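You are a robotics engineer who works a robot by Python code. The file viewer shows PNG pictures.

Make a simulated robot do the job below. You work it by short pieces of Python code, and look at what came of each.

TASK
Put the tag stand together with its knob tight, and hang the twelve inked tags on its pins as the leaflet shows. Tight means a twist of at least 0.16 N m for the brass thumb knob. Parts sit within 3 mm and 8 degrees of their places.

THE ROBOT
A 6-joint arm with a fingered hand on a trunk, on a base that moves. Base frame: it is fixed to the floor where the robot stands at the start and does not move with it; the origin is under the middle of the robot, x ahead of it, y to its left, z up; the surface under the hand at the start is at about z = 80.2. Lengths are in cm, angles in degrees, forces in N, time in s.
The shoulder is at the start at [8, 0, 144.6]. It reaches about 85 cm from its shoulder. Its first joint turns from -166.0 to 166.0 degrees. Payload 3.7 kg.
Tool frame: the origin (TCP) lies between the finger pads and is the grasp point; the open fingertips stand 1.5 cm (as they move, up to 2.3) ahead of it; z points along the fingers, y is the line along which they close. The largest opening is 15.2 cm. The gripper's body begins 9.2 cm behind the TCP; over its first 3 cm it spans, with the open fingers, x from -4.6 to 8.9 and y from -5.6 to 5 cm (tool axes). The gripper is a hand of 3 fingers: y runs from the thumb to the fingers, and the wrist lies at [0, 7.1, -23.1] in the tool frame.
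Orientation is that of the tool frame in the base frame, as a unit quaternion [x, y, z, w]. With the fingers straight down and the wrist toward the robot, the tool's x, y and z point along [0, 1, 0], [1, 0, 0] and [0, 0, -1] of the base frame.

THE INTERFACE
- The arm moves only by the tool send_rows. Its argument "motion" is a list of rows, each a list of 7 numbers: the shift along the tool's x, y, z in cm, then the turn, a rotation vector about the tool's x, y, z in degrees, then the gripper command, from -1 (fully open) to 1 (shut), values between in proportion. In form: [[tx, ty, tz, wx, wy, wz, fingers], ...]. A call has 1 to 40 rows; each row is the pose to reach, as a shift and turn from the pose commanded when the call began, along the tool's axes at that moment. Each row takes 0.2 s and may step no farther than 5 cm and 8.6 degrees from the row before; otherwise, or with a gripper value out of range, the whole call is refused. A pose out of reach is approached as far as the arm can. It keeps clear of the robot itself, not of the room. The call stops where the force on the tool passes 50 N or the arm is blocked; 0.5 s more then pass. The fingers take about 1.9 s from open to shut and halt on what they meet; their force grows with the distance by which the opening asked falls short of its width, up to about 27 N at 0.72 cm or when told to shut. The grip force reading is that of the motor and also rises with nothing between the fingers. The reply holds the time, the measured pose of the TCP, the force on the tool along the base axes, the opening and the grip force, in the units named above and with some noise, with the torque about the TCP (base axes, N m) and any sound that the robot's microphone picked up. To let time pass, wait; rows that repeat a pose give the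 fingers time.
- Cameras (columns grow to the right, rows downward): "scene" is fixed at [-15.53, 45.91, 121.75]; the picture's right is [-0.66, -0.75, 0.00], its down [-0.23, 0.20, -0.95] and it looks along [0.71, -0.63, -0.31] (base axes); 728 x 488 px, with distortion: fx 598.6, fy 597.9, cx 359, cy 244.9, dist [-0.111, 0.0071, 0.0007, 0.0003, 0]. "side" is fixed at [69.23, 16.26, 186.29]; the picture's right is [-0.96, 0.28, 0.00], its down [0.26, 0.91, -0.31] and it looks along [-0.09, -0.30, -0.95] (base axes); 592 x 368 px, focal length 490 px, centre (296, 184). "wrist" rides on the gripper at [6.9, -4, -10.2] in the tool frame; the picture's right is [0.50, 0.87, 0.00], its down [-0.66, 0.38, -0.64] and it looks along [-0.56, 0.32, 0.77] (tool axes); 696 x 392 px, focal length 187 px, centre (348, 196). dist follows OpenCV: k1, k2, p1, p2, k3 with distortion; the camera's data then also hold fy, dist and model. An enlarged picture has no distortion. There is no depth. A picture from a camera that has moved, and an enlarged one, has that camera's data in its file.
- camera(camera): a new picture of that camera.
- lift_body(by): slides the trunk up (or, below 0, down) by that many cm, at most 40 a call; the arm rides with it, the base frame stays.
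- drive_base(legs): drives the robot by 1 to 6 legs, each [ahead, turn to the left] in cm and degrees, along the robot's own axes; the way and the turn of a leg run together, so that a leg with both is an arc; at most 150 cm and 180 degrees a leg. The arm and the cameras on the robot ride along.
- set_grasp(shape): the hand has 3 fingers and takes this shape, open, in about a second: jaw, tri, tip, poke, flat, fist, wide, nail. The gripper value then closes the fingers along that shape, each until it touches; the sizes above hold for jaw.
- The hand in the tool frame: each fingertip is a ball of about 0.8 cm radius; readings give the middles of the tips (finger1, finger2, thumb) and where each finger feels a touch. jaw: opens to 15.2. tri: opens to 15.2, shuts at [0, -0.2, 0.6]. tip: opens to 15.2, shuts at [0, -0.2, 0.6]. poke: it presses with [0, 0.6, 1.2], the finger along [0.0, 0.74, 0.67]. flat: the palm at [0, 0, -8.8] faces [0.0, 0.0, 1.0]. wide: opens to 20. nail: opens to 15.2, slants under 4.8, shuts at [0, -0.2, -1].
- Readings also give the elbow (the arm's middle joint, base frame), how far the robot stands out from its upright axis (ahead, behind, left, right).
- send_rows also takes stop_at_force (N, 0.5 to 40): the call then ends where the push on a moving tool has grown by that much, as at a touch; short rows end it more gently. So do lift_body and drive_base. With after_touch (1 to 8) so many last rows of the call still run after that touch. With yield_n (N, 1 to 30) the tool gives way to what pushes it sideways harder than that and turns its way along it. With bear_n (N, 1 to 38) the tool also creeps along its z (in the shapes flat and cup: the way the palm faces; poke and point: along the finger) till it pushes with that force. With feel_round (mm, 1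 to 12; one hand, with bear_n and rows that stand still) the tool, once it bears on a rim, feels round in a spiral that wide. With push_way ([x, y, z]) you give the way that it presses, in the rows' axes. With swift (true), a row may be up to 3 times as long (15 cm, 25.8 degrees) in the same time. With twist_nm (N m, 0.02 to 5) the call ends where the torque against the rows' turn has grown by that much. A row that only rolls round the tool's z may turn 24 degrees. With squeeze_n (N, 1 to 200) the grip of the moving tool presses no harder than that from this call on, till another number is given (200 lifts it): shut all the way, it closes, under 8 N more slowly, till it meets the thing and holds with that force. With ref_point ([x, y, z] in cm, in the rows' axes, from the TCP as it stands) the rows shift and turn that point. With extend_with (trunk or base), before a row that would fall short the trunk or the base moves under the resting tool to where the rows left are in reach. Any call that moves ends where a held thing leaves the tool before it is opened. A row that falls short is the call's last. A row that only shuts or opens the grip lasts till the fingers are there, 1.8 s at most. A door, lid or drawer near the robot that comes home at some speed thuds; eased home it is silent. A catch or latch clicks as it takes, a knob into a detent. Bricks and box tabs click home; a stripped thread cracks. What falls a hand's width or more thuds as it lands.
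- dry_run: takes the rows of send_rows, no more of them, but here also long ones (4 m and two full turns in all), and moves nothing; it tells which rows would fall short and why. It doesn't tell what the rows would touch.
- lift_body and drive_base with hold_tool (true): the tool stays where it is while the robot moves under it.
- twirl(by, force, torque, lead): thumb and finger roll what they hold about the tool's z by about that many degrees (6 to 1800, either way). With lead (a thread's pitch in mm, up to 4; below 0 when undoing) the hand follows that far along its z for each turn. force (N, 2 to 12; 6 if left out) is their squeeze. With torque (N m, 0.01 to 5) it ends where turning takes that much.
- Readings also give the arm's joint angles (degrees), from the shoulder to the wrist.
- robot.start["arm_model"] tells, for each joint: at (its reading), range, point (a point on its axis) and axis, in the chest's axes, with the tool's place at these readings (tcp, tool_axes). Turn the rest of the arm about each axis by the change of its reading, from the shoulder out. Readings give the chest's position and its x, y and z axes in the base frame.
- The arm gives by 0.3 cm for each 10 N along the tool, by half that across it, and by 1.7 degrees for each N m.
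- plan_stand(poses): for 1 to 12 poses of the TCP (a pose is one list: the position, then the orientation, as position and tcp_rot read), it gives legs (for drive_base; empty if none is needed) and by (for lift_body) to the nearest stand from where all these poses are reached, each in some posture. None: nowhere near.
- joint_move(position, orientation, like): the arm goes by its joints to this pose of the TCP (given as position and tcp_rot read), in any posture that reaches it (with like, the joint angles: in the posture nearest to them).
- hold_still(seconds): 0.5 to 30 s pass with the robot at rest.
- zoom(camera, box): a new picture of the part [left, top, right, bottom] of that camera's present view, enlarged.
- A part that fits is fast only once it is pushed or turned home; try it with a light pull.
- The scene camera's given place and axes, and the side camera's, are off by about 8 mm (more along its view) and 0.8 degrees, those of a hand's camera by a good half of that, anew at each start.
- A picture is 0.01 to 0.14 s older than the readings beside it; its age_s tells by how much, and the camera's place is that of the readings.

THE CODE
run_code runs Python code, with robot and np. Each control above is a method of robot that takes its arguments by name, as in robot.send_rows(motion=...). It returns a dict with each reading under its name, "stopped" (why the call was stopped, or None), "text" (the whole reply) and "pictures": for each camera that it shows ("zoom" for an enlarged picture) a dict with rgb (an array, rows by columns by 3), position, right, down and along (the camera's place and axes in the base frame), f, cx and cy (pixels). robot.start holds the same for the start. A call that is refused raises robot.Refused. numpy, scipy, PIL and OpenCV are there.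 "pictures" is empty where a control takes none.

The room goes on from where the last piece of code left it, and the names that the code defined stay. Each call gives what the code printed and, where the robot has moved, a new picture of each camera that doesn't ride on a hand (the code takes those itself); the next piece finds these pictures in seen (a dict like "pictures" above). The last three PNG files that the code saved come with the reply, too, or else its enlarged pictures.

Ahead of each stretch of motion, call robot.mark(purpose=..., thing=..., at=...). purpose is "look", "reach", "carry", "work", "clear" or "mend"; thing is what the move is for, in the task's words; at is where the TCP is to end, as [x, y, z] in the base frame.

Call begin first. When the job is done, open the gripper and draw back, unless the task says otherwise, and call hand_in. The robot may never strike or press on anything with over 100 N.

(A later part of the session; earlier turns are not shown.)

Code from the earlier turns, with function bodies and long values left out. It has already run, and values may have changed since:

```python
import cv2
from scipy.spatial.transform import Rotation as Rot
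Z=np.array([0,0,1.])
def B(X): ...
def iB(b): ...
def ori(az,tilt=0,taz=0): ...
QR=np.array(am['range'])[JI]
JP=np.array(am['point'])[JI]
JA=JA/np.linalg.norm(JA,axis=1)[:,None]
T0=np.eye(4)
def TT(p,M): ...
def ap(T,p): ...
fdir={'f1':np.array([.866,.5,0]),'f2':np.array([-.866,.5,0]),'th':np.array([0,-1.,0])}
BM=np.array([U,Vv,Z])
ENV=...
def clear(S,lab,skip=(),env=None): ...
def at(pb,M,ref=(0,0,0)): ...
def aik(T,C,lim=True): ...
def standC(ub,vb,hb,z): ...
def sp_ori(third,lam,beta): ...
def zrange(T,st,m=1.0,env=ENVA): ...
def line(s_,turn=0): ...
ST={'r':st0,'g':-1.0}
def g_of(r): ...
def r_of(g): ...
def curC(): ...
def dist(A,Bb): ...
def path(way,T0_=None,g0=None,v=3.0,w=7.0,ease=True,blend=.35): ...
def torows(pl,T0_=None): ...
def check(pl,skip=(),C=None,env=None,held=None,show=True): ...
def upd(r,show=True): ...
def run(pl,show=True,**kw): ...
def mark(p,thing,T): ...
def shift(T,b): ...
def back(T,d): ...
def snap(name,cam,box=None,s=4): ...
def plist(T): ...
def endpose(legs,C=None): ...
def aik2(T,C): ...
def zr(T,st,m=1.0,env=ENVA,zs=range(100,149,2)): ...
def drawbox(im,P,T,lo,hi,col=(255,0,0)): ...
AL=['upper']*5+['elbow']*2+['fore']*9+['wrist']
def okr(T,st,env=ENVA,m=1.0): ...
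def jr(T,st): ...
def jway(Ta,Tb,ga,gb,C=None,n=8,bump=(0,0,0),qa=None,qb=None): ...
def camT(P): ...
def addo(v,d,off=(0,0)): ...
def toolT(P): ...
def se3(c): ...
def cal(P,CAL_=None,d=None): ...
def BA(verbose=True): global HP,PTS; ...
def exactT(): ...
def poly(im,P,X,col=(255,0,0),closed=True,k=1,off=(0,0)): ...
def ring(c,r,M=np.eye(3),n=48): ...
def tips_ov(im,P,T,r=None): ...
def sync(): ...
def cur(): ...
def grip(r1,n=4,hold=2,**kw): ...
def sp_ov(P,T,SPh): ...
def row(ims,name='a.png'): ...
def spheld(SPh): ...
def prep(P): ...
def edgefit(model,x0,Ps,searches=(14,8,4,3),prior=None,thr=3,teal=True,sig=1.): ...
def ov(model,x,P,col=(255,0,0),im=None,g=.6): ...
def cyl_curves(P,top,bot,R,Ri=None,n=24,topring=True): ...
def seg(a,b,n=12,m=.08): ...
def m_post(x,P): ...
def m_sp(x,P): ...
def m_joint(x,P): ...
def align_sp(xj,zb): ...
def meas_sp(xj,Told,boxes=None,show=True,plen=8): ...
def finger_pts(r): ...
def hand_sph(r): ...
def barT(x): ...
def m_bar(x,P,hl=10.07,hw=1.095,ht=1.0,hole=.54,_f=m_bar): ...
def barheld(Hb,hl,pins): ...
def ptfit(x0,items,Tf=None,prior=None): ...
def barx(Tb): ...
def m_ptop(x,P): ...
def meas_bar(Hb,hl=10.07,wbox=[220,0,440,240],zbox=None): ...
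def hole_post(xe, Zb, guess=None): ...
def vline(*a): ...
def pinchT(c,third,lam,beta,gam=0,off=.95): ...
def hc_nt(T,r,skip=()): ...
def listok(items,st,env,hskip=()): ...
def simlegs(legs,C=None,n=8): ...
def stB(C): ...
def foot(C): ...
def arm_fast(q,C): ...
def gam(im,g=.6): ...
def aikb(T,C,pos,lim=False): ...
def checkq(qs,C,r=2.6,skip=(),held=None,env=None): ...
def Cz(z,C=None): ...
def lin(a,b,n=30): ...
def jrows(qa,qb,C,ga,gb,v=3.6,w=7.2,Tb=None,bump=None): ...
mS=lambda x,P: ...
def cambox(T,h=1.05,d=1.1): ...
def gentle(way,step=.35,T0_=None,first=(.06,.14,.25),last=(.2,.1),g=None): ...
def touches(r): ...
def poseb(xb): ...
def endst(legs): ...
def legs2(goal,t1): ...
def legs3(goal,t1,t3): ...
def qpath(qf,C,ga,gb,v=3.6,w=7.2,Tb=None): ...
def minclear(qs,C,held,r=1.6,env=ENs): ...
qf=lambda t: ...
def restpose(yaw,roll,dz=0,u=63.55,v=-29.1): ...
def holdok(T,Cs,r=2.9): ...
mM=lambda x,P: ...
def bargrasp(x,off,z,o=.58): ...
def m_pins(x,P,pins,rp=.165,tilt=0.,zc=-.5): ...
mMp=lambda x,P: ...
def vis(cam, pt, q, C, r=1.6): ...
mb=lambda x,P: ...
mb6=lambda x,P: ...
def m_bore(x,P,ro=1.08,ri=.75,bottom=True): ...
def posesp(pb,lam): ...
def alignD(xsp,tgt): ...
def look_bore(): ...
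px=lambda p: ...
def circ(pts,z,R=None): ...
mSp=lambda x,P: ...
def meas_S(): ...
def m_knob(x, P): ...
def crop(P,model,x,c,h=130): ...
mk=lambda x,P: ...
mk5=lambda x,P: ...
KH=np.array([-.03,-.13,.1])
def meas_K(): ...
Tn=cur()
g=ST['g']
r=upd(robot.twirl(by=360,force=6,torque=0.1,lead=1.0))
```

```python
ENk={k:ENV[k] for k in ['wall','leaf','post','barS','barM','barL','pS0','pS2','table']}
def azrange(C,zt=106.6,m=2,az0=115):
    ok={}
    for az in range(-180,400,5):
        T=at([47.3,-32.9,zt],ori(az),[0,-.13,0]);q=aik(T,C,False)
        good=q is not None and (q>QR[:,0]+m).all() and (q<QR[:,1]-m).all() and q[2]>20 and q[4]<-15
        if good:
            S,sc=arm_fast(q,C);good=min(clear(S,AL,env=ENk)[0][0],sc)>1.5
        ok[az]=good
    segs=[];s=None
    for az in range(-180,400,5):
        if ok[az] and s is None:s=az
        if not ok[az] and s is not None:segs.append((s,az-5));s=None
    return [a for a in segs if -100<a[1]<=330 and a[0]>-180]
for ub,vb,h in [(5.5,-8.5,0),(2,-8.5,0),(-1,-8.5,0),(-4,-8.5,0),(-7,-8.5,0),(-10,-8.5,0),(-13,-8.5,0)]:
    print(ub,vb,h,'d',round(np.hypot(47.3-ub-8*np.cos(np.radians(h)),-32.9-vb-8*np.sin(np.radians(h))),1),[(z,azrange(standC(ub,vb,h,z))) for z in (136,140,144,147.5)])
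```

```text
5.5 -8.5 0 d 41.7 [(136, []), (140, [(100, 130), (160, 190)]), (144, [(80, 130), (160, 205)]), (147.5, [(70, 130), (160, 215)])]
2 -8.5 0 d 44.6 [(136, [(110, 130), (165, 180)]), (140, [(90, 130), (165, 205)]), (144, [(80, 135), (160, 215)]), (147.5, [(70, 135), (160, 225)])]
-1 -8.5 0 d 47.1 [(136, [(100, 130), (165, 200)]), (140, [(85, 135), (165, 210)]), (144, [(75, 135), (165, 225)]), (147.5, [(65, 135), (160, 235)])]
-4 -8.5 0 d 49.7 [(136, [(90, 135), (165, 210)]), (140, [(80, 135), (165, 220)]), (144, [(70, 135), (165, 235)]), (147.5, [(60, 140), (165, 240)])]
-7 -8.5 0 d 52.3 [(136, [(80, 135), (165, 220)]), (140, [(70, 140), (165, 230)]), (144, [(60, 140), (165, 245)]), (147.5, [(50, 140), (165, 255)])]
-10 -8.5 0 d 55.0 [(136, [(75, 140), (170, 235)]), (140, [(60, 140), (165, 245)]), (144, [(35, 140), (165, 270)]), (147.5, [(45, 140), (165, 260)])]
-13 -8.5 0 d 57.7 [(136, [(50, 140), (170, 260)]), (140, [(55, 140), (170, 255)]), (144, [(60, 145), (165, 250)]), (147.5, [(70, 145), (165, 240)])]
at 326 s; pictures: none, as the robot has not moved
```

```python
def mf(r): return np.round(np.array(r['mean force'])@BM.T,2) if 'mean force' in r else None
Tn=cur();g=ST['g']
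r=run([(shift(Tn,[.04,-.05,-.04]),g)]+[(shift(Tn,[.04,-.05,-.1]),g)]*5,squeeze_n=8);print('mean F',mf(r),r['moment'])
xq,W,Cc=meas_K()
```

```text
t 327.4 B [ 47.12 -32.78 106.71] F [-1.65  0.03 -0.3 ] open 2.86 gf 7.7 q [29.4, 17.4, 0.0, 114.1, -21.9, -96.3, -154.4] zc 146.67 ['mean force: [0.04, -0.26, -0.66]', 'touch: [[1.22, 0.64, 0.47], [-1.13, 0.65, 0.46], [-0.09, -1.46, 0.48]]', "joints allow a turn about the tool's z of: [40.0, -20.0]", 'stops so far: 1']
mean F [-0.03 -0.26 -0.66] [0.01, -0.02, -0.03]
knob bottom [ 47.27 -32.93 105.01] tilt [1.52 2.14] bar [ 47.33 -32.91 104.46   0.05] off [-0.06 -0.03] wo [0.02 0.03 0.02] (345, 371, 0.54)
at 327 s; pictures: scene, side, a.png
```

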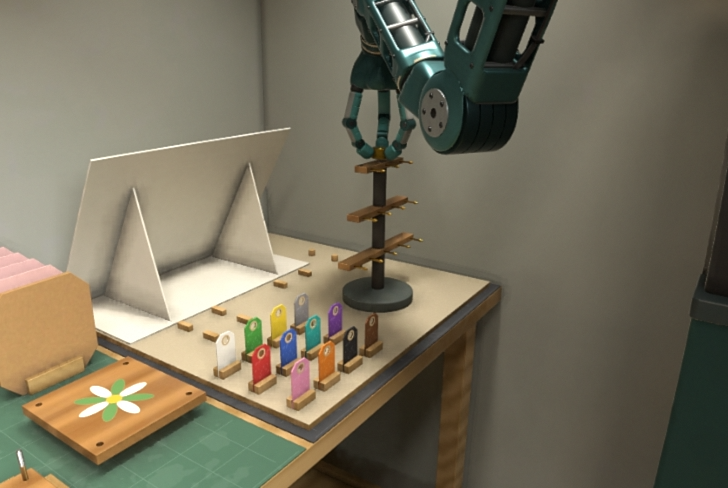

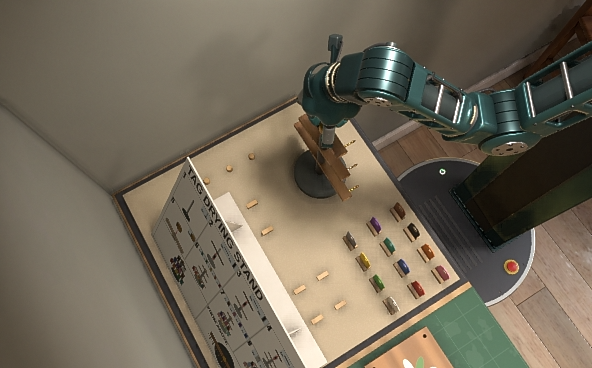

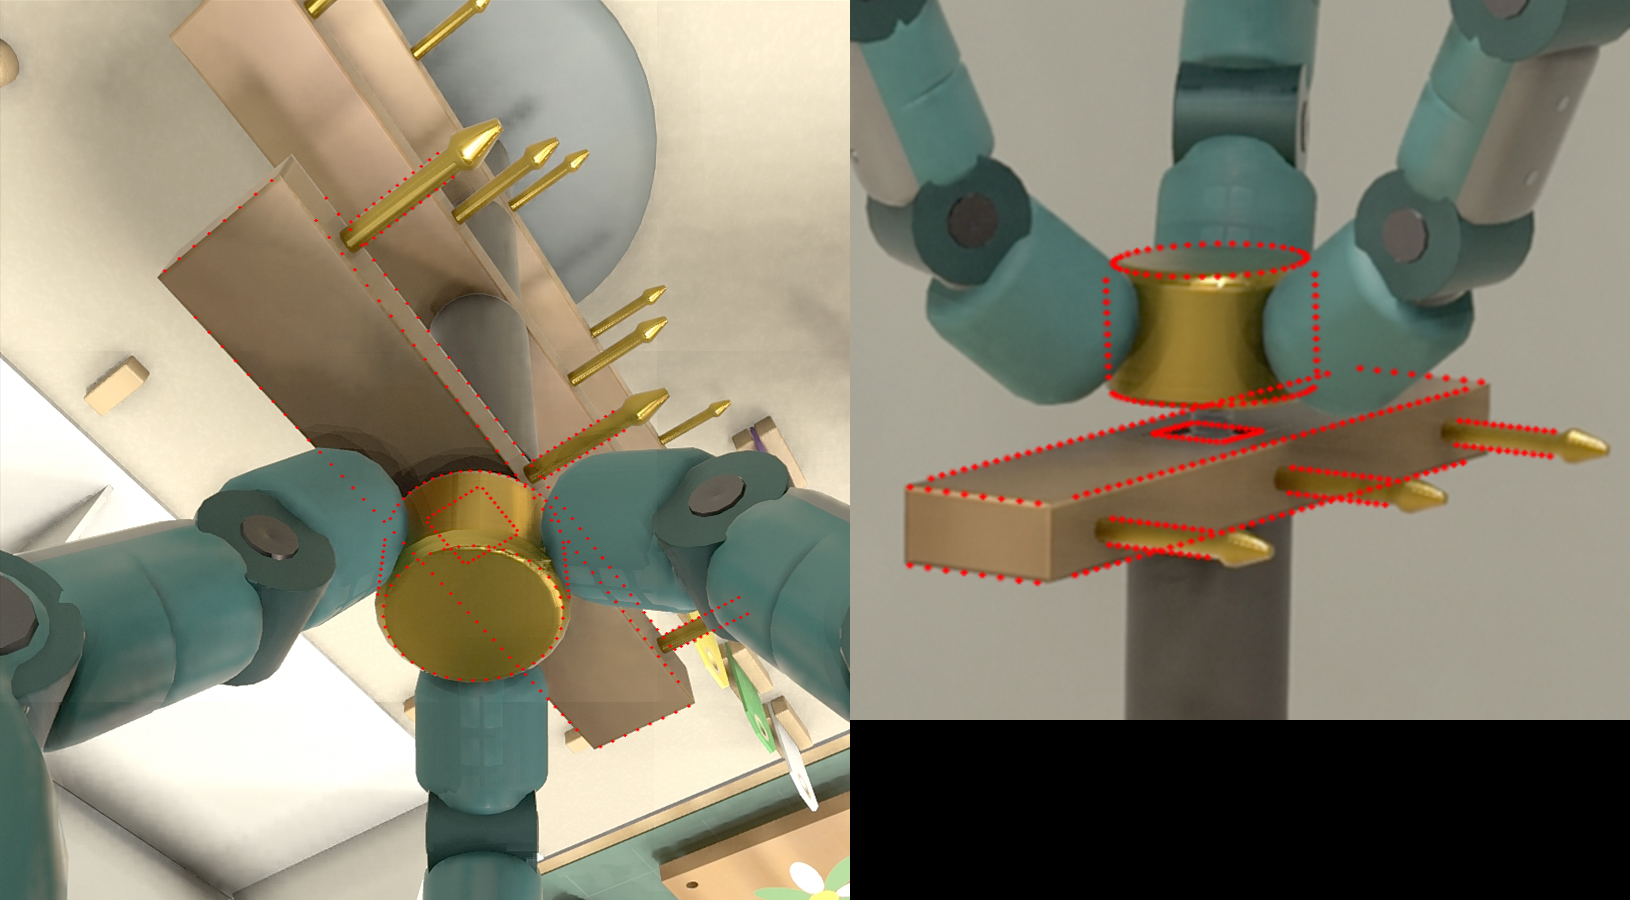

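```python
Tn=cur();g=ST['g']
r=run([(shift(Tn,[0,0,-dz]),g) for dz in np.arange(.05,.62,.05)],stop_at_force=3)
r=upd(robot.hold_still(seconds=.6));print('mean F',mf(r),r['moment'])
xq,W,Cc=meas_K()
```

```text
t 329.5 B [ 47.2  -32.88 106.59] F [0.75 0.11 1.1 ] open 2.9 gf 8.2 q [29.5, 17.3, 0.0, 114.0, -21.9, -95.9, -154.3] zc 146.67 ['touch: [[1.23, 0.6, 0.45], [-1.07, 0.59, 0.54], [-0.07, -1.5, 0.42]]', "joints allow a turn about the tool's z of: [40.0, -20.0]", 'stops so far: 1', "stopped in row 8: the force on the tool changed by as much as was asked; the commanded pose now lies on the row's line, as far along as the tool got"]
t 330.1 B [ 47.21 -32.89 106.59] F [ 0.87 -0.24  1.5 ] open 2.9 gf 7.8 q [29.5, 17.3, 0.0, 114.0, -21.9, -95.9, -154.3] zc 146.67 ['mean force: [0.28, 0.56, 1.73]', 'touch: [[1.22, 0.64, 0.54], [-1.15, 0.62, 0.46], [-0.05, -1.52, 0.57]]', 'stops so far: 1']
mean F [0.42 0.47 1.73] [0.02, -0.01, 0.01]
knob bottom [ 47.26 -32.97 104.91] tilt [0.92 2.13] bar [ 47.33 -32.91 104.46   0.06] off [-0.07 -0.06] wo [-0.04 -0.05  0.01] (357, 385, 0.55)
at 330 s; pictures: scene, side, a.png
```

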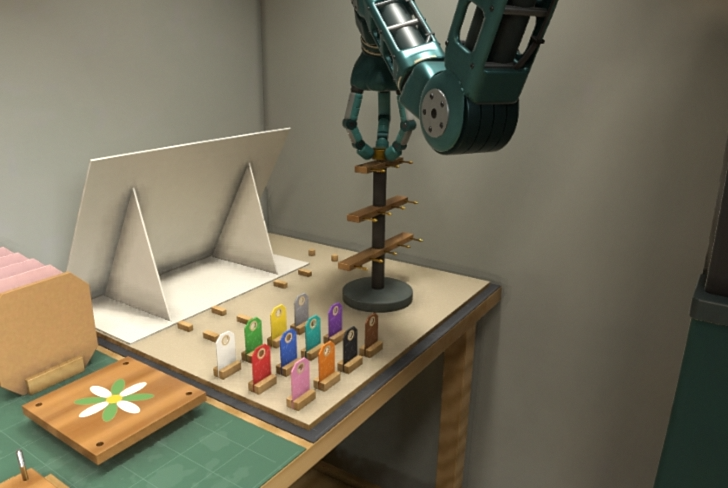

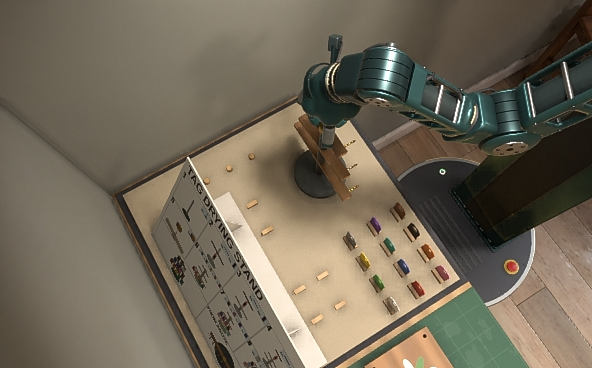

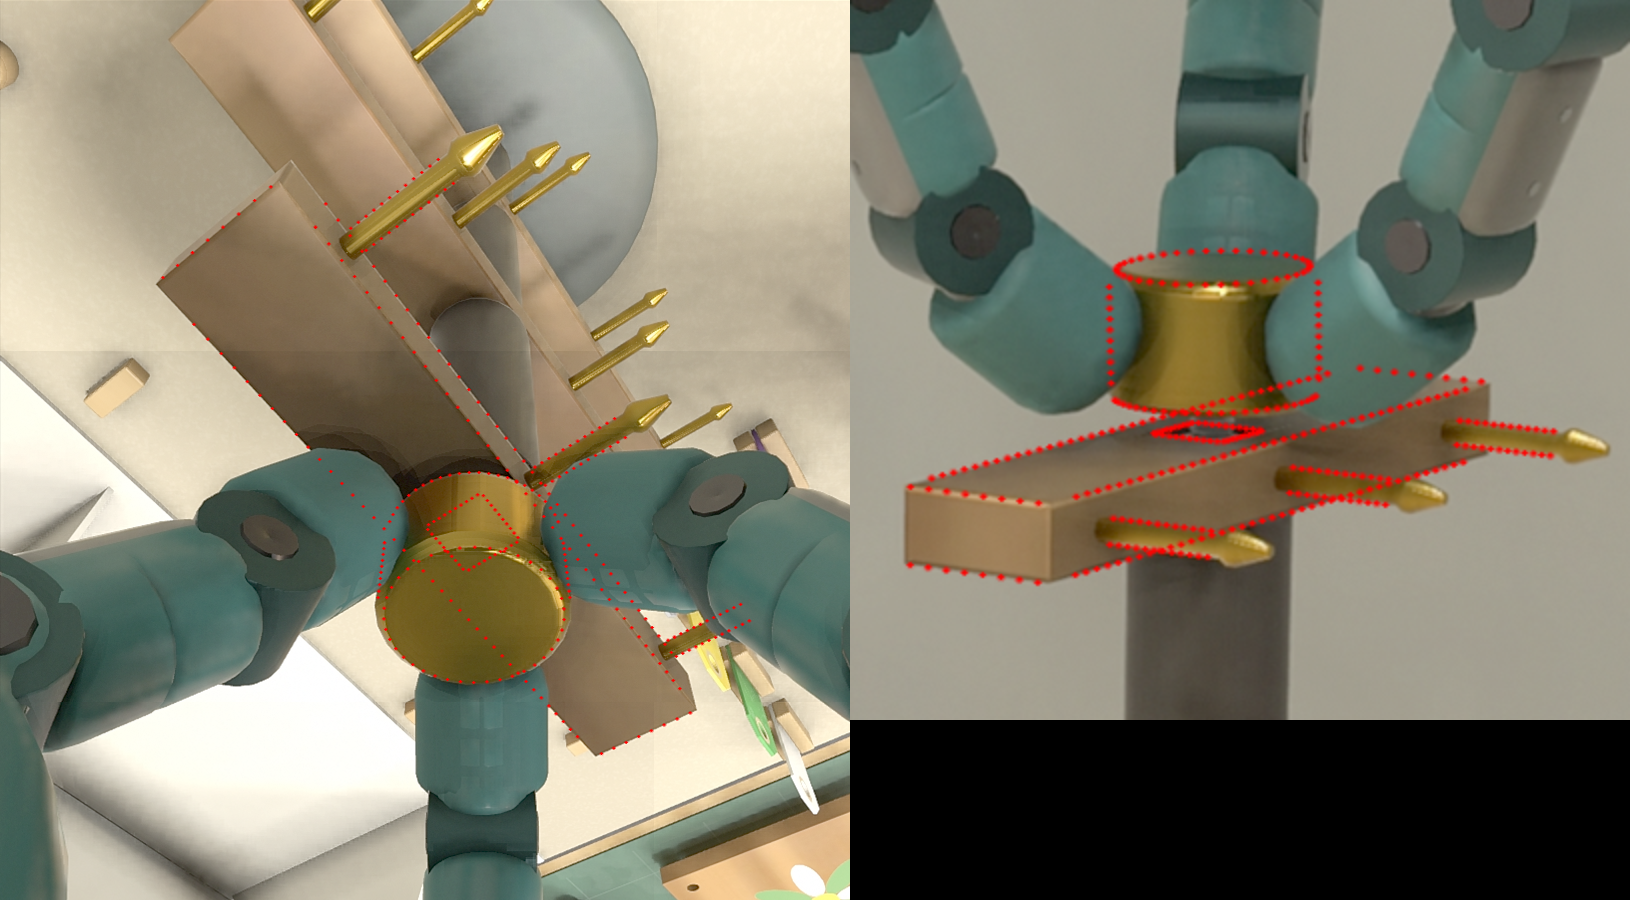

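```python
def rotZ(T,deg,axis_pt,dz=0):
    Rm=Rot.from_rotvec(Z*np.radians(deg)).as_matrix();E=TT(axis_pt-Rm@axis_pt+Z*dz,Rm);return E@T
def azof(T): y=B(T[:3,1]);return np.degrees(np.arctan2(y[1],y[0]))%360
Tn=cur();g=ST['g'];axp=ap(Tn,KH)
angs=np.r_[2,6,np.arange(12,40,6.),40,43,44]
pl=[(rotZ(Tn,-a,axp,-.1*a/360),g) for a in angs];o,bad=check(pl)
r=run(pl+[pl[-1]]*3,twist_nm=.12);print('mean F',mf(r),r['moment'],azof(cur()))
xq,W,Cc=meas_K()
```

```text
rows 10 unreach [] clear [(0.01, 'post', 'th', 0), (0.56, 'barS', 'f1', 7), (0.57, 'barS', 'f2', 2), (0.58, 'barS', 'th', 5), (0.86, 'pS1', 'f1', 0)]
  qmin [  25.   17.  103.  -44. -113. -152.] qmax [  29.   24.  114.  -23.  -96. -120.] maxstep [1. 1. 2. 4. 3. 5.]
t 332.7 B [ 47.4  -32.89 106.7 ] F [-2.38 -1.12 -0.3 ] open 2.9 gf 8.0 q [25.1, 24.3, 0.0, 102.3, -44.5, -113.3, -119.9] zc 146.67 ['mean force: [-1.33, -1.45, -0.32]', 'touch: [[1.02, 0.61, 0.6], [-1.14, 0.54, 0.52], [-0.08, -1.51, 0.5]]', "joints allow a turn about the tool's z of: [0.0, -60.0]", 'stops so far: 1']
mean F [-1.66 -1.05 -0.32] [-0.08, 0.02, 0.03] 70.9371883705175
knob bottom [ 47.27 -33.02 104.83] tilt [2.54 0.11] bar [ 47.35 -32.92 104.45   0.34] off [-0.08 -0.1 ] wo [ 0.06 -0.02 -0.04] (296, 319, 0.58)
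at 333 s; pictures: scene, side, a.png
```

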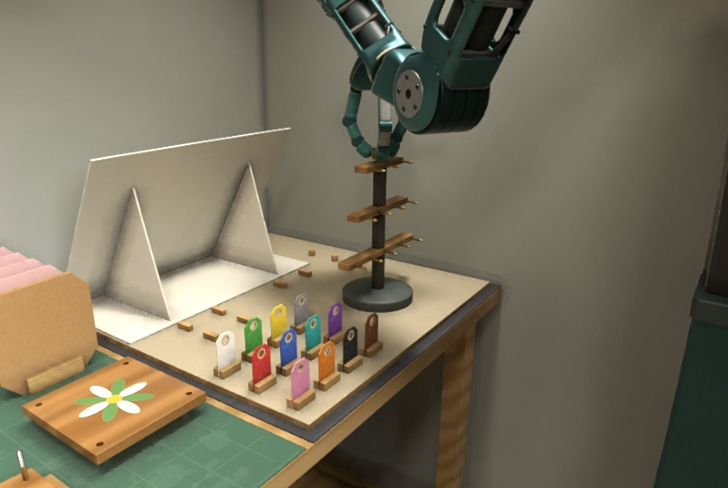

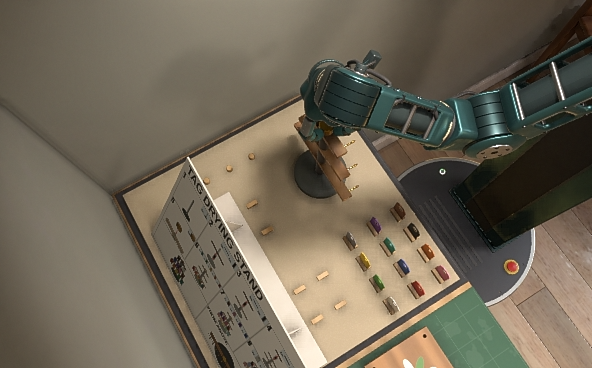

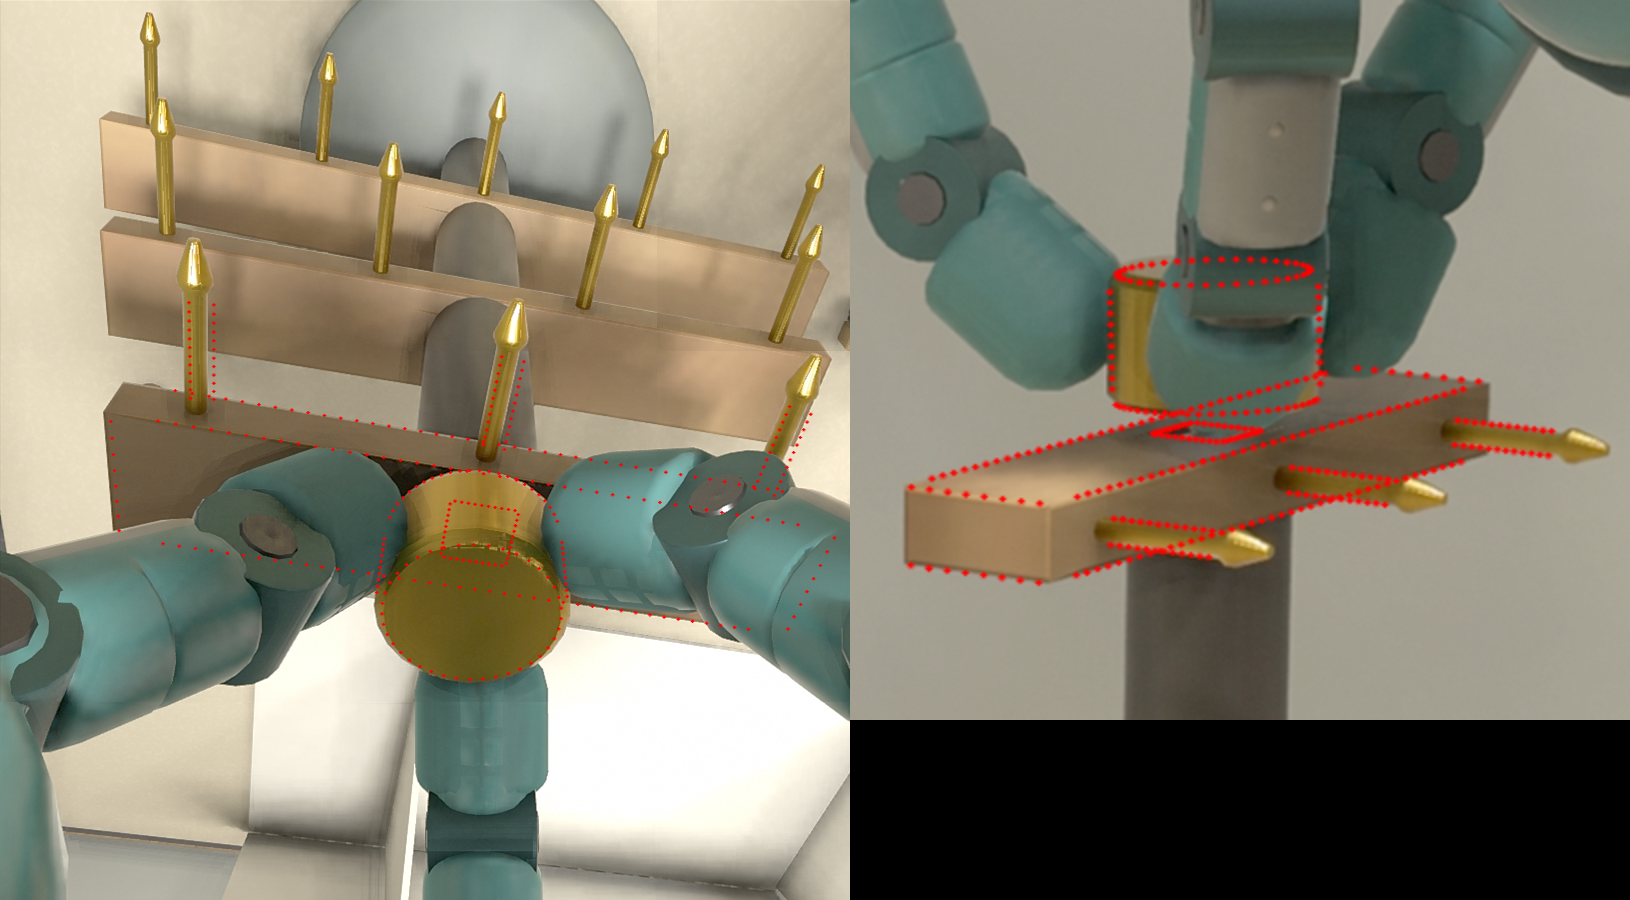

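```python
ROWS={'L':(89.55,['red','orange','yellow','green','teal'],[8.84,4.42,0,-4.42,-8.84]),'M':(96.7,['blue','purple','pink','brown'],[6.63,2.21,-2.21,-6.63]),'S':(103.95,['black','grey','white'],[4.42,0,-4.42])}
PIN={n:np.array([47.33-1.095,-32.93+o,z]) for z,ns,os_ in ROWS.values() for n,o in zip(ns,os_)}
HOLE={n:B(PTS[n]) for n in PIN}
for n in PIN:print(n,HOLE[n],PIN[n])
PT=-fdir['f1']*1.33+[0,0,.55]
def tagT(p,beta,yaw=0): return at(p,sp_ori('f1',180+yaw,beta),PT)
def evalst(st,z,verbose=False):
    C=standC(*st,z);m=[];vs=[]
    for n in PIN:
        for T in [tagT(HOLE[n]+[0,0,-.5],25),tagT(HOLE[n]+[0,0,-.5],6),tagT(HOLE[n]+[0,0,8],25),tagT(PIN[n]+[-4,0,-.5],25),tagT(PIN[n]+[-1,0,-.5],25)]:
            q=aik(T,C,False)
            if q is None:m.append(-99);continue
            S,sc=arm_fast(q,C);m.append(min((q-QR[:,0]).min(),(QR[:,1]-q).min(),q[2]-15,-q[4]-12,3*sc,3*clear(S,AL)[0][0]))
        q=aik(tagT(PIN[n]+[-3.2,0,-.5],25),C,False)
        if q is not None:vs.append((vis('scene',PIN[n]+[-2.8,0,0],q,C,2.6),vis('side',PIN[n]+[-2.8,0,0],q,C,2.6)))
    return round(float(min(m)),1),np.array(vs).T.tolist()
for st in [(-10,-8.4,0),(-10,-8.4,-20),(-8,-8.4,-45),(-7,-3,0),(-4,3,0)]:
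    print(st,[(z,evalst(st,z)[0]) for z in (132,136,140,144)],evalst(st,140)[1])
```

```text
red [44.07 -0.55 85.63] [ 46.23 -24.09  89.55]
orange [37.87 -5.78 85.62] [ 46.23 -28.51  89.55]
yellow [ 50.26 -11.01  85.63] [ 46.23 -32.93  89.55]
green [50.27 -5.74 85.63] [ 46.23 -37.35  89.55]
teal [ 44.06 -10.96  85.63] [ 46.23 -41.77  89.55]
blue [44.08 -5.78 85.62] [ 46.23 -26.3   96.7 ]
purple [ 44.05 -16.12  85.63] [ 46.23 -30.72  96.7 ]
pink [37.89 -0.53 85.62] [ 46.23 -35.14  96.7 ]
brown [ 37.86 -16.1   85.63] [ 46.23 -39.56  96.7 ]
black [ 37.89 -11.01  85.62] [ 46.23 -28.51 103.95]
grey [ 50.26 -16.16  85.63] [ 46.23 -32.93 103.95]
white [50.32 -0.59 85.62] [ 46.23 -37.35 103.95]
(-10, -8.4, 0) [(132, 13.6), (136, 17.9), (140, 17.8), (144, 17.1)] [[0.5, 0.4, 0.3, 0.2, 0.2, 0.3, 0.3, 0.2, 0.1, 0.2, 0.2, 0.1], [1.5, 1.5, 1.5, 1.5, 1.5, 1.5, 1.5, 1.5, 1.5, 1.5, 1.5, 1.5]]
(-10, -8.4, -20) [(132, 12.2), (136, 18.1), (140, 22.9), (144, 11.7)] [[0.5, 0.4, 0.3, 0.2, 0.2, 0.3, 0.3, 0.2, 0.1, 0.2, 0.2, 0.1], [1.5, 1.5, 1.5, 1.5, 1.5, 1.5, 1.5, 1.5, 1.5, 1.5, 1.5, 1.5]]
(-8, -8.4, -45) [(132, 10.4), (136, 16.2), (140, 21.1), (144, -99.0)] [[0.5, 0.4, 0.3, 0.2, 0.2, 0.3, 0.3, 0.2, 0.1, 0.2, 0.2, 0.1], [1.5, 1.5, 1.5, 1.5, 1.5, 1.5, 1.5, 1.5, 1.5, 1.5, 1.5, 1.5]]
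(-7, -3, 0) [(132, 8.8), (136, 7.2), (140, 5.0), (144, 1.5)] [[0.5, 0.4, 0.3, 0.2, 0.2, 0.3, 0.3, 0.2, 0.1, 0.2, 0.2, 0.1], [1.5, 1.5, 1.5, 1.5, 1.5, 1.5, 1.5, 1.5, 1.5, 1.5, 1.5, 1.5]]
(-4, 3, 0) [(132, -0.9), (136, -4.1), (140, -7.2), (144, -6.4)] [[0.5, 0.4, 0.3, 0.2, 0.2, 0.3, 0.3, 0.2, 0.1, 0.2, 0.2, 0.1], [1.5, 1.5, 1.5, 1.5, 1.5, 1.5, 1.5, 1.5, 1.5, 1.5, 1.5, 1.5]]
at 333 s; pictures: none, as the robot has not moved
```

```python
def azr2(C,zt,j4=25):
    ok=[]
    for az in range(-30,160,2):
        q=aik(at([47.3,-32.9,zt],ori(az),[0,-.13,0]),C,False)
        ok.append(q is not None and (q>QR[:,0]+2).all() and (q<QR[:,1]-2).all() and q[2]>j4)
    ok=np.array(ok);a=np.arange(-30,160,2);i=np.where(a==120)[0][0];j=i
    while i>0 and ok[i-1]:i-=1
    while j<len(a)-1 and ok[j+1]:j+=1
    return int(a[i]),int(a[j])
for ub in (-7,-8,-9,-10,-11):
    print(ub,[(z,azr2(standC(ub,-8.3,-.6,z),106.4)) for z in (140,142,144,146.67)])
print(JP,JA,T0)
```

```text
-7 [(140, (70, 140)), (142, (64, 140)), (144, (58, 140)), (146.67, (50, 142))]
-8 [(140, (66, 140)), (142, (62, 140)), (144, (56, 142)), (146.67, (42, 142))]
-9 [(140, (64, 140)), (142, (58, 142)), (144, (50, 142)), (146.67, (36, 142))]
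-10 [(140, (58, 142)), (142, (50, 142)), (144, (38, 142)), (146.67, (44, 144))]
-11 [(140, (52, 142)), (142, (42, 142)), (144, (46, 144)), (146.67, (52, 144))]
[[  7.99   0.     9.83]
 [  7.99   0.     0.01]
 [ 36.15  -3.46 -19.28]
 [ 43.33  -4.34 -24.78]
 [ 60.42  -6.44 -29.25]
 [ 55.92  -6.44 -34.61]] [[ 0.    0.   -1.  ]
 [-0.12 -0.99  0.  ]
 [-0.12 -0.99  0.  ]
 [ 0.96 -0.12 -0.25]
 [-0.1  -0.99  0.08]
 [-0.64  0.   -0.77]] [[  0.     1.     0.    53.35]
 [  1.     0.     0.    -6.44]
 [  0.     0.    -1.   -52.31]
 [  0.     0.     0.     1.  ]]
at 333 s; pictures: none, as the robot has not moved
```

```python
r=grip(2.6,n=2,hold=2)
xq,W,Cc=meas_K()
```

```text
t 334.3 B [ 47.4  -32.8  106.56] F [-0.61  0.06  0.5 ] open 3.42 gf 0.0 q [25.0, 24.1, 0.0, 102.4, -44.5, -113.1, -119.8] zc 146.67 ['mean force: [-0.58, -0.8, 0.28]', "joints allow a turn about the tool's z of: [0.0, -60.0]", 'stops so far: 1']
  tips [[2.2, 1.3, 0.61], [-2.08, 1.15, 0.61], [0.04, -2.58, 0.57]] r [2.56 2.38 2.58]
knob bottom [ 47.25 -33.11 104.84] tilt [2.56 1.33] bar [ 47.34 -32.9  104.45  -0.05] off [-0.08 -0.21] wo [-0.03 -0.02 -0.04] (259, 282, 0.55)
at 334 s; pictures: scene, side, a.png
```

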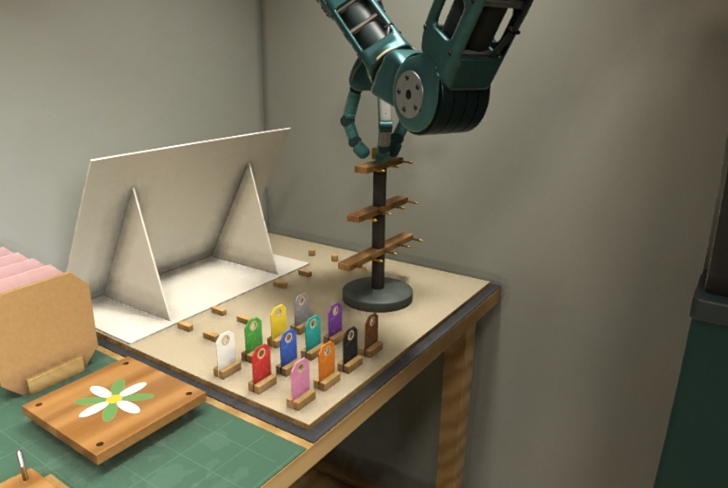

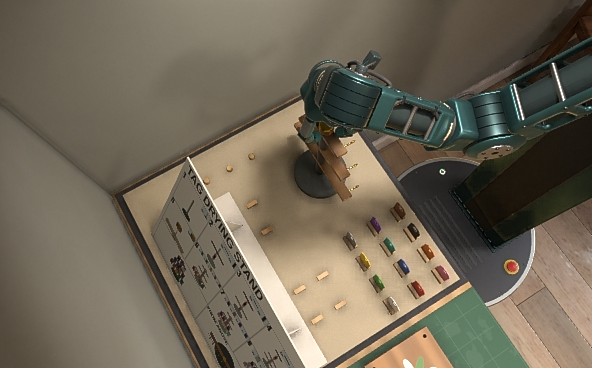

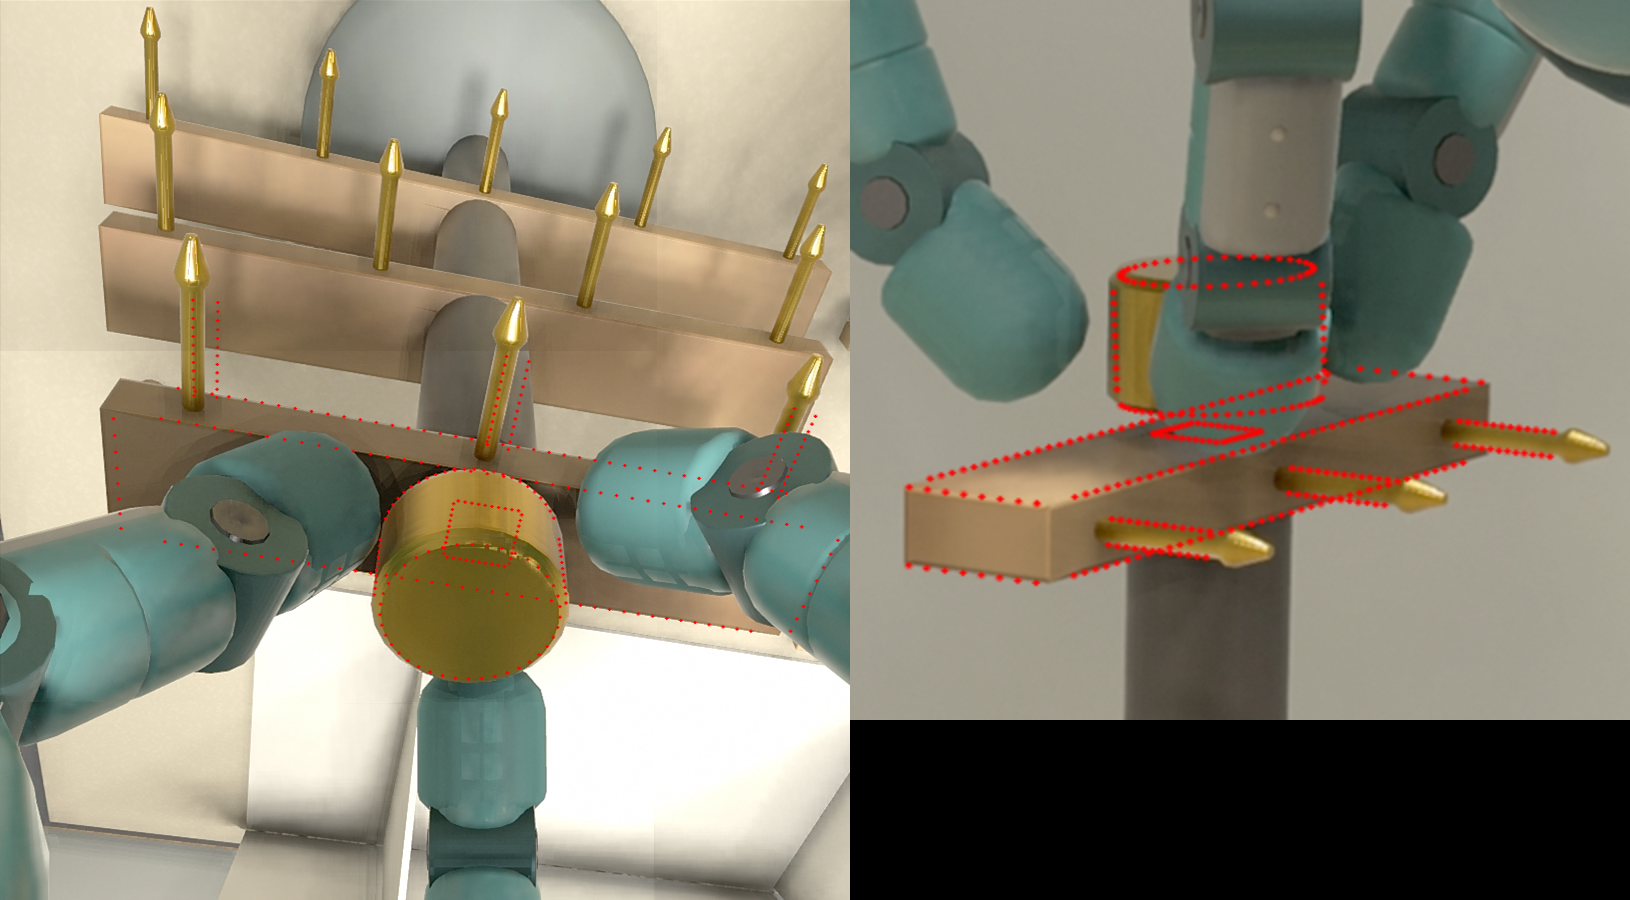

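```python
KA=np.array([47.29,-32.93]);axp=iB([*KA,106.])
Tb_=at([*KA,107.0],ori(124),[0,-.13,0])
pl=path([(shift(rotZ(cur(),6,axp),[0,0,.3]),g_of(3.3)),(Tb_,None)],w=8);o,bad=check(pl,skip=('post',))
mark('work','brass thumb knob',at([*KA,106.2],ori(124),[0,-.13,0]))
r=run(pl)
r=upd(robot.drive_base(legs=[[-14.6,0]],hold_tool=True));print(stB(curC()),dist(cur(),Tb_))
xq,W,Cc=meas_K()
```

```text
rows 9 unreach [] clear [(0.51, 'barS', 'th', 0), (0.79, 'barS', 'f2', 8), (1.03, 'pS1', 'f1', 6), (1.17, 'pS0', 'th', 0), (1.49, 'pS2', 'f1', 0)]
  qmin [  25.   17.  103.  -43. -112. -162.] qmax [  31.   24.  115.  -16.  -95. -122.] maxstep [1. 1. 2. 5. 3. 6.]
t 336.4 B [ 47.26 -32.78 107.  ] F [-0.23 -0.46 -0.5 ] open 4.93 gf 0.1 q [30.6, 17.0, 0.0, 115.3, -16.1, -94.8, -162.2] zc 146.67 ["joints allow a turn about the tool's z of: [50.0, -10.0]", 'stops so far: 1']
t 340.1 B [ 47.06 -32.7  106.92] F [0.28 0.65 0.6 ] open 4.93 gf 0.1 q [21.9, 36.8, 0.0, 80.2, -21.1, -82.5, -150.1] zc 146.61 ['stops so far: 1']
[-9.26 -8.32 -0.65] (np.float64(0.24871778184274862), np.float64(0.21551084650635954))
knob bottom [ 47.22 -32.86 104.89] tilt [1.17 0.57] bar [ 47.29 -32.91 104.47   0.04] off [-0.06  0.05] wo [ 0.06  0.08 -0.02] (409, 440, 0.53)
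at 340 s; pictures: scene, side, a.png
```

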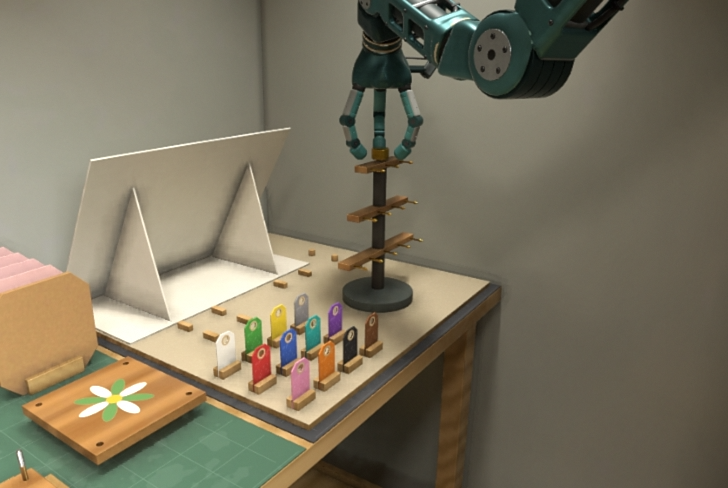

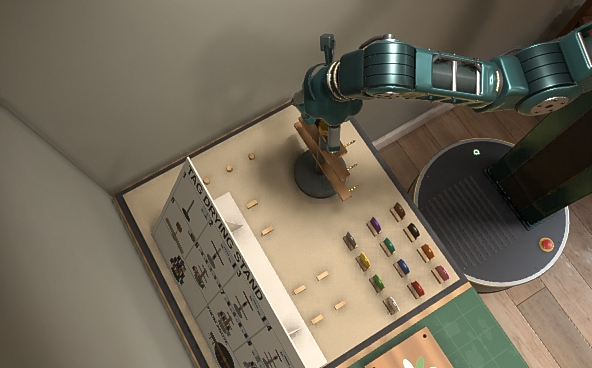

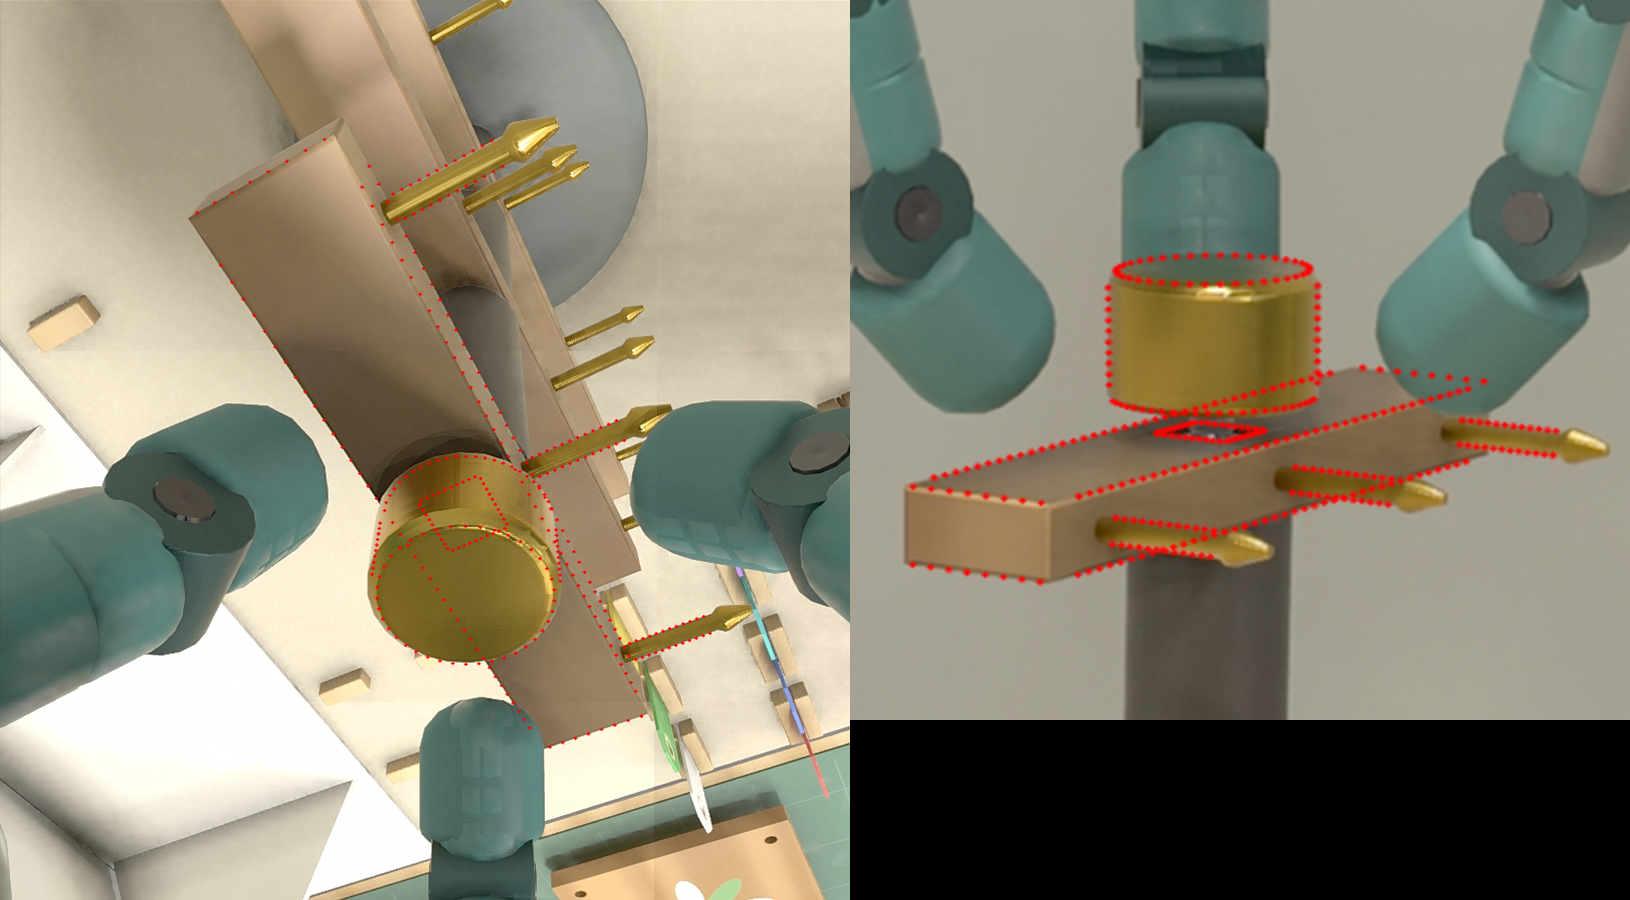

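```python
kh=ap(np.linalg.inv(cur()),xq[:3]+xq[9:12]);print('knob top in hand',kh)
Tn=cur();kw=xq[:3]+xq[9:12];Tc=at(B(kw),ori(136),[0,-.03,.05]);print(dist(Tn,Tc),aik(Tc,curC()))
pl=path([(Tc,g_of(2.6))],w=5);r=run(pl+[pl[-1]])
xq,W,Cc=meas_K();print('knob top in hand',ap(np.linalg.inv(cur()),xq[:3]+xq[9:12]))
```

```text
knob top in hand [-0.03 -0.24  0.37]
(np.float64(0.37798991426550616), np.float64(12.212657697853066)) [  23.42   35.62   81.52  -12.89  -79.12 -162.  ]
t 341.6 B [ 47.25 -32.82 106.84] F [-0.53 -1.2   0.5 ] open 3.47 gf 0.1 q [23.5, 35.9, 0.0, 81.3, -13.0, -79.2, -162.2] zc 146.61 ["joints allow a turn about the tool's z of: [100.0, -10.0]", 'stops so far: 1']
knob bottom [ 47.31 -32.94 104.87] tilt [1.31 1.28] bar [ 47.31 -32.9  104.46   0.24] off [-0.   -0.04] wo [-0.01  0.01  0.  ] (305, 338, 0.55)
knob top in hand [-0.01 -0.09  0.16]
at 342 s; pictures: scene, side, a.png
```

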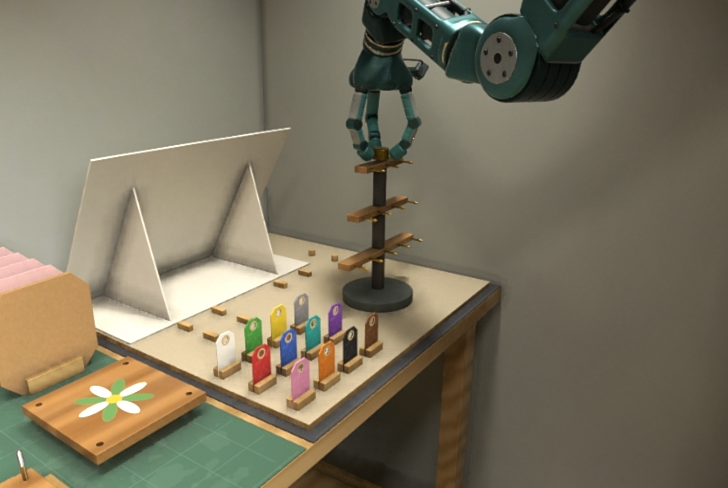

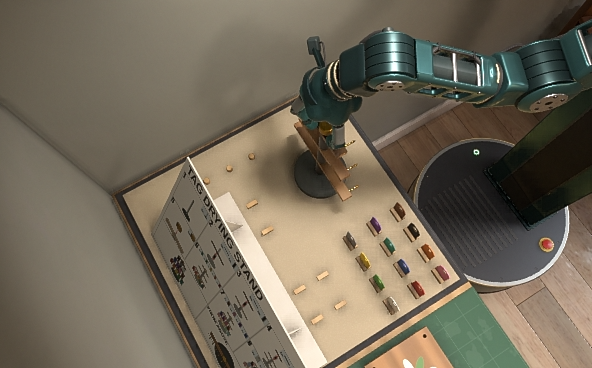

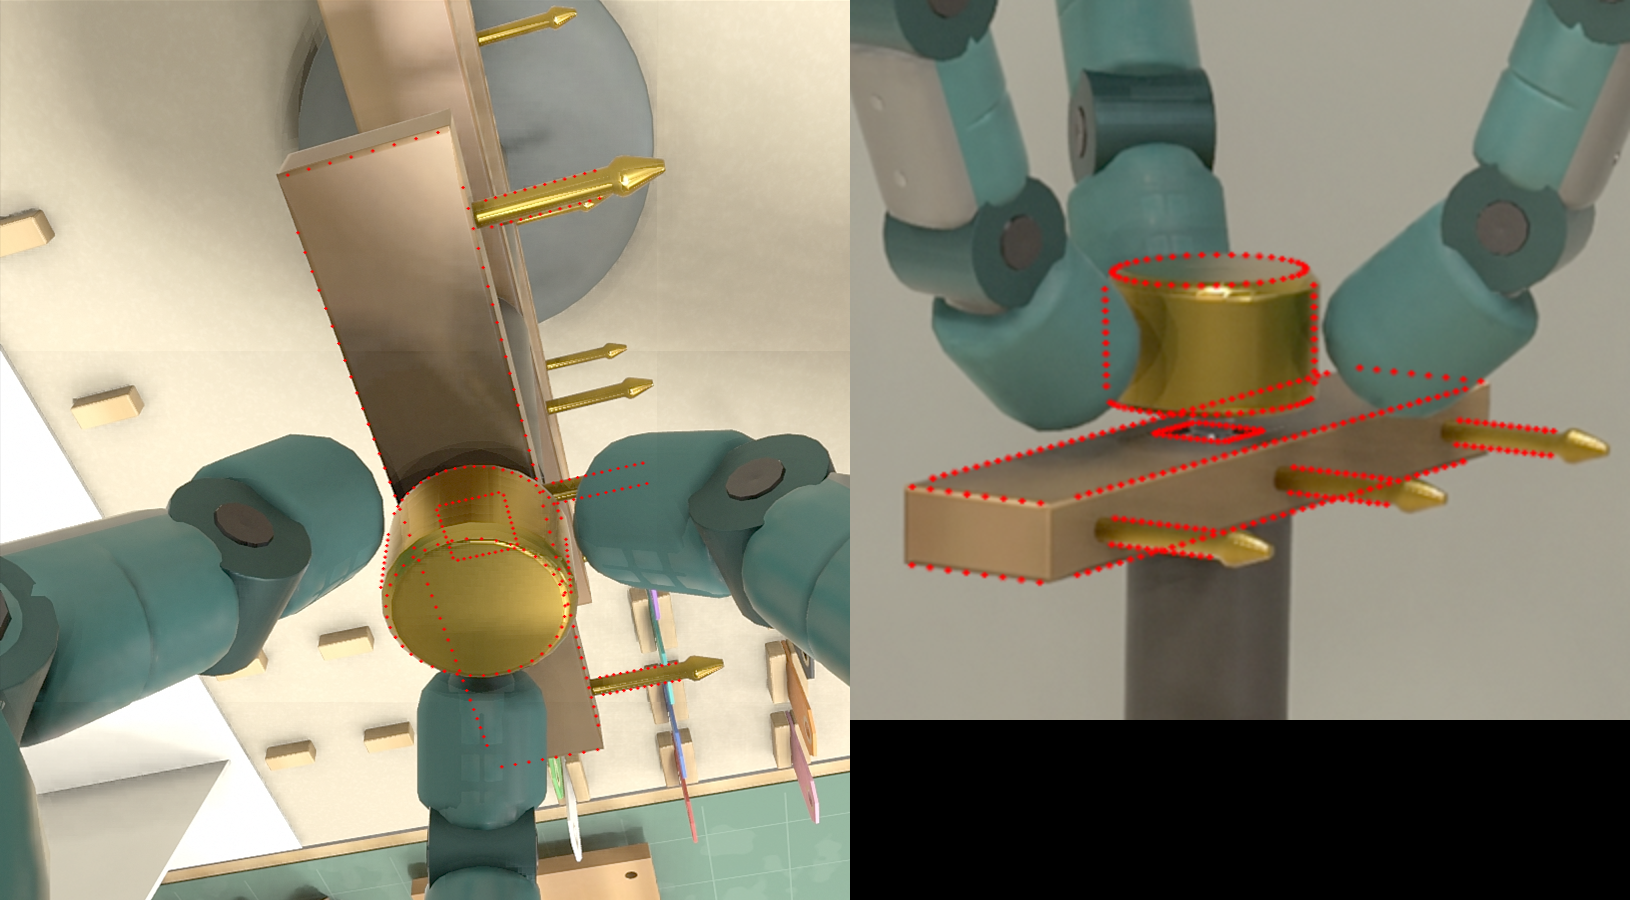

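```python
def knobgap(show=True):
    Cc=snap('Ck','scene',[350,125,415,185],6);Cf=snap('Cf','scene',[330,170,430,320],5)
    def mj(x,P): return m_knob(np.r_[iB(x[:3]),0,0,1.37,1.72,.1],P)+mSp([x[0]+.04,x[1]+.02,x[3],0,0,x[4]],P)
    x,info=edgefit(mj,[47.29,-32.93,ST.get('kz',106.58),104.46,0],[Cc],searches=(8,5,3,3),prior=[.1,.1,.3,.05,2]);ST['kz']=x[2]
    print('knob top',x[:3],'gap',round(x[2]-1.72-x[3],3),'bar yaw',round(x[4],2),info)
    if show:row([cv2.resize(ov(mj,x,Cc),None,fx=2,fy=2),gam(Cf['rgb'],.8)])
    return x
knobgap(False)
r=upd(robot.twirl(by=360,force=6,torque=0.1,lead=1.0));print(azof(cur()),r['moment'],r['fingertips'])
knobgap()
```

```text
knob top [ 47.28 -32.93 106.61] gap 0.43 bar yaw 0.1 (195, 211, 0.49)
t 385.1 B [ 47.22 -32.9  106.57] F [-0.44 -0.09 -0.3 ] open 3.36 gf 0.0 q [18.9, 46.1, 0.0, 60.5, -40.3, -99.1, -104.0] zc 146.61 ['mean force: [-0.22, 0.05, -0.31]', 'stops so far: 1', 'fingers rolled: 360.0', 'strokes: 6']
75.37934900983042 [-0.02, 0.0, 0.0] [[2.14, 1.32, 0.58], [-2.2, 1.33, 0.6], [-0.01, -2.52, 0.53]]
knob top [ 47.3  -32.92 106.52] gap 0.346 bar yaw 0.05 (163, 177, 0.55)
at 385 s; pictures: scene, side, a.png
```

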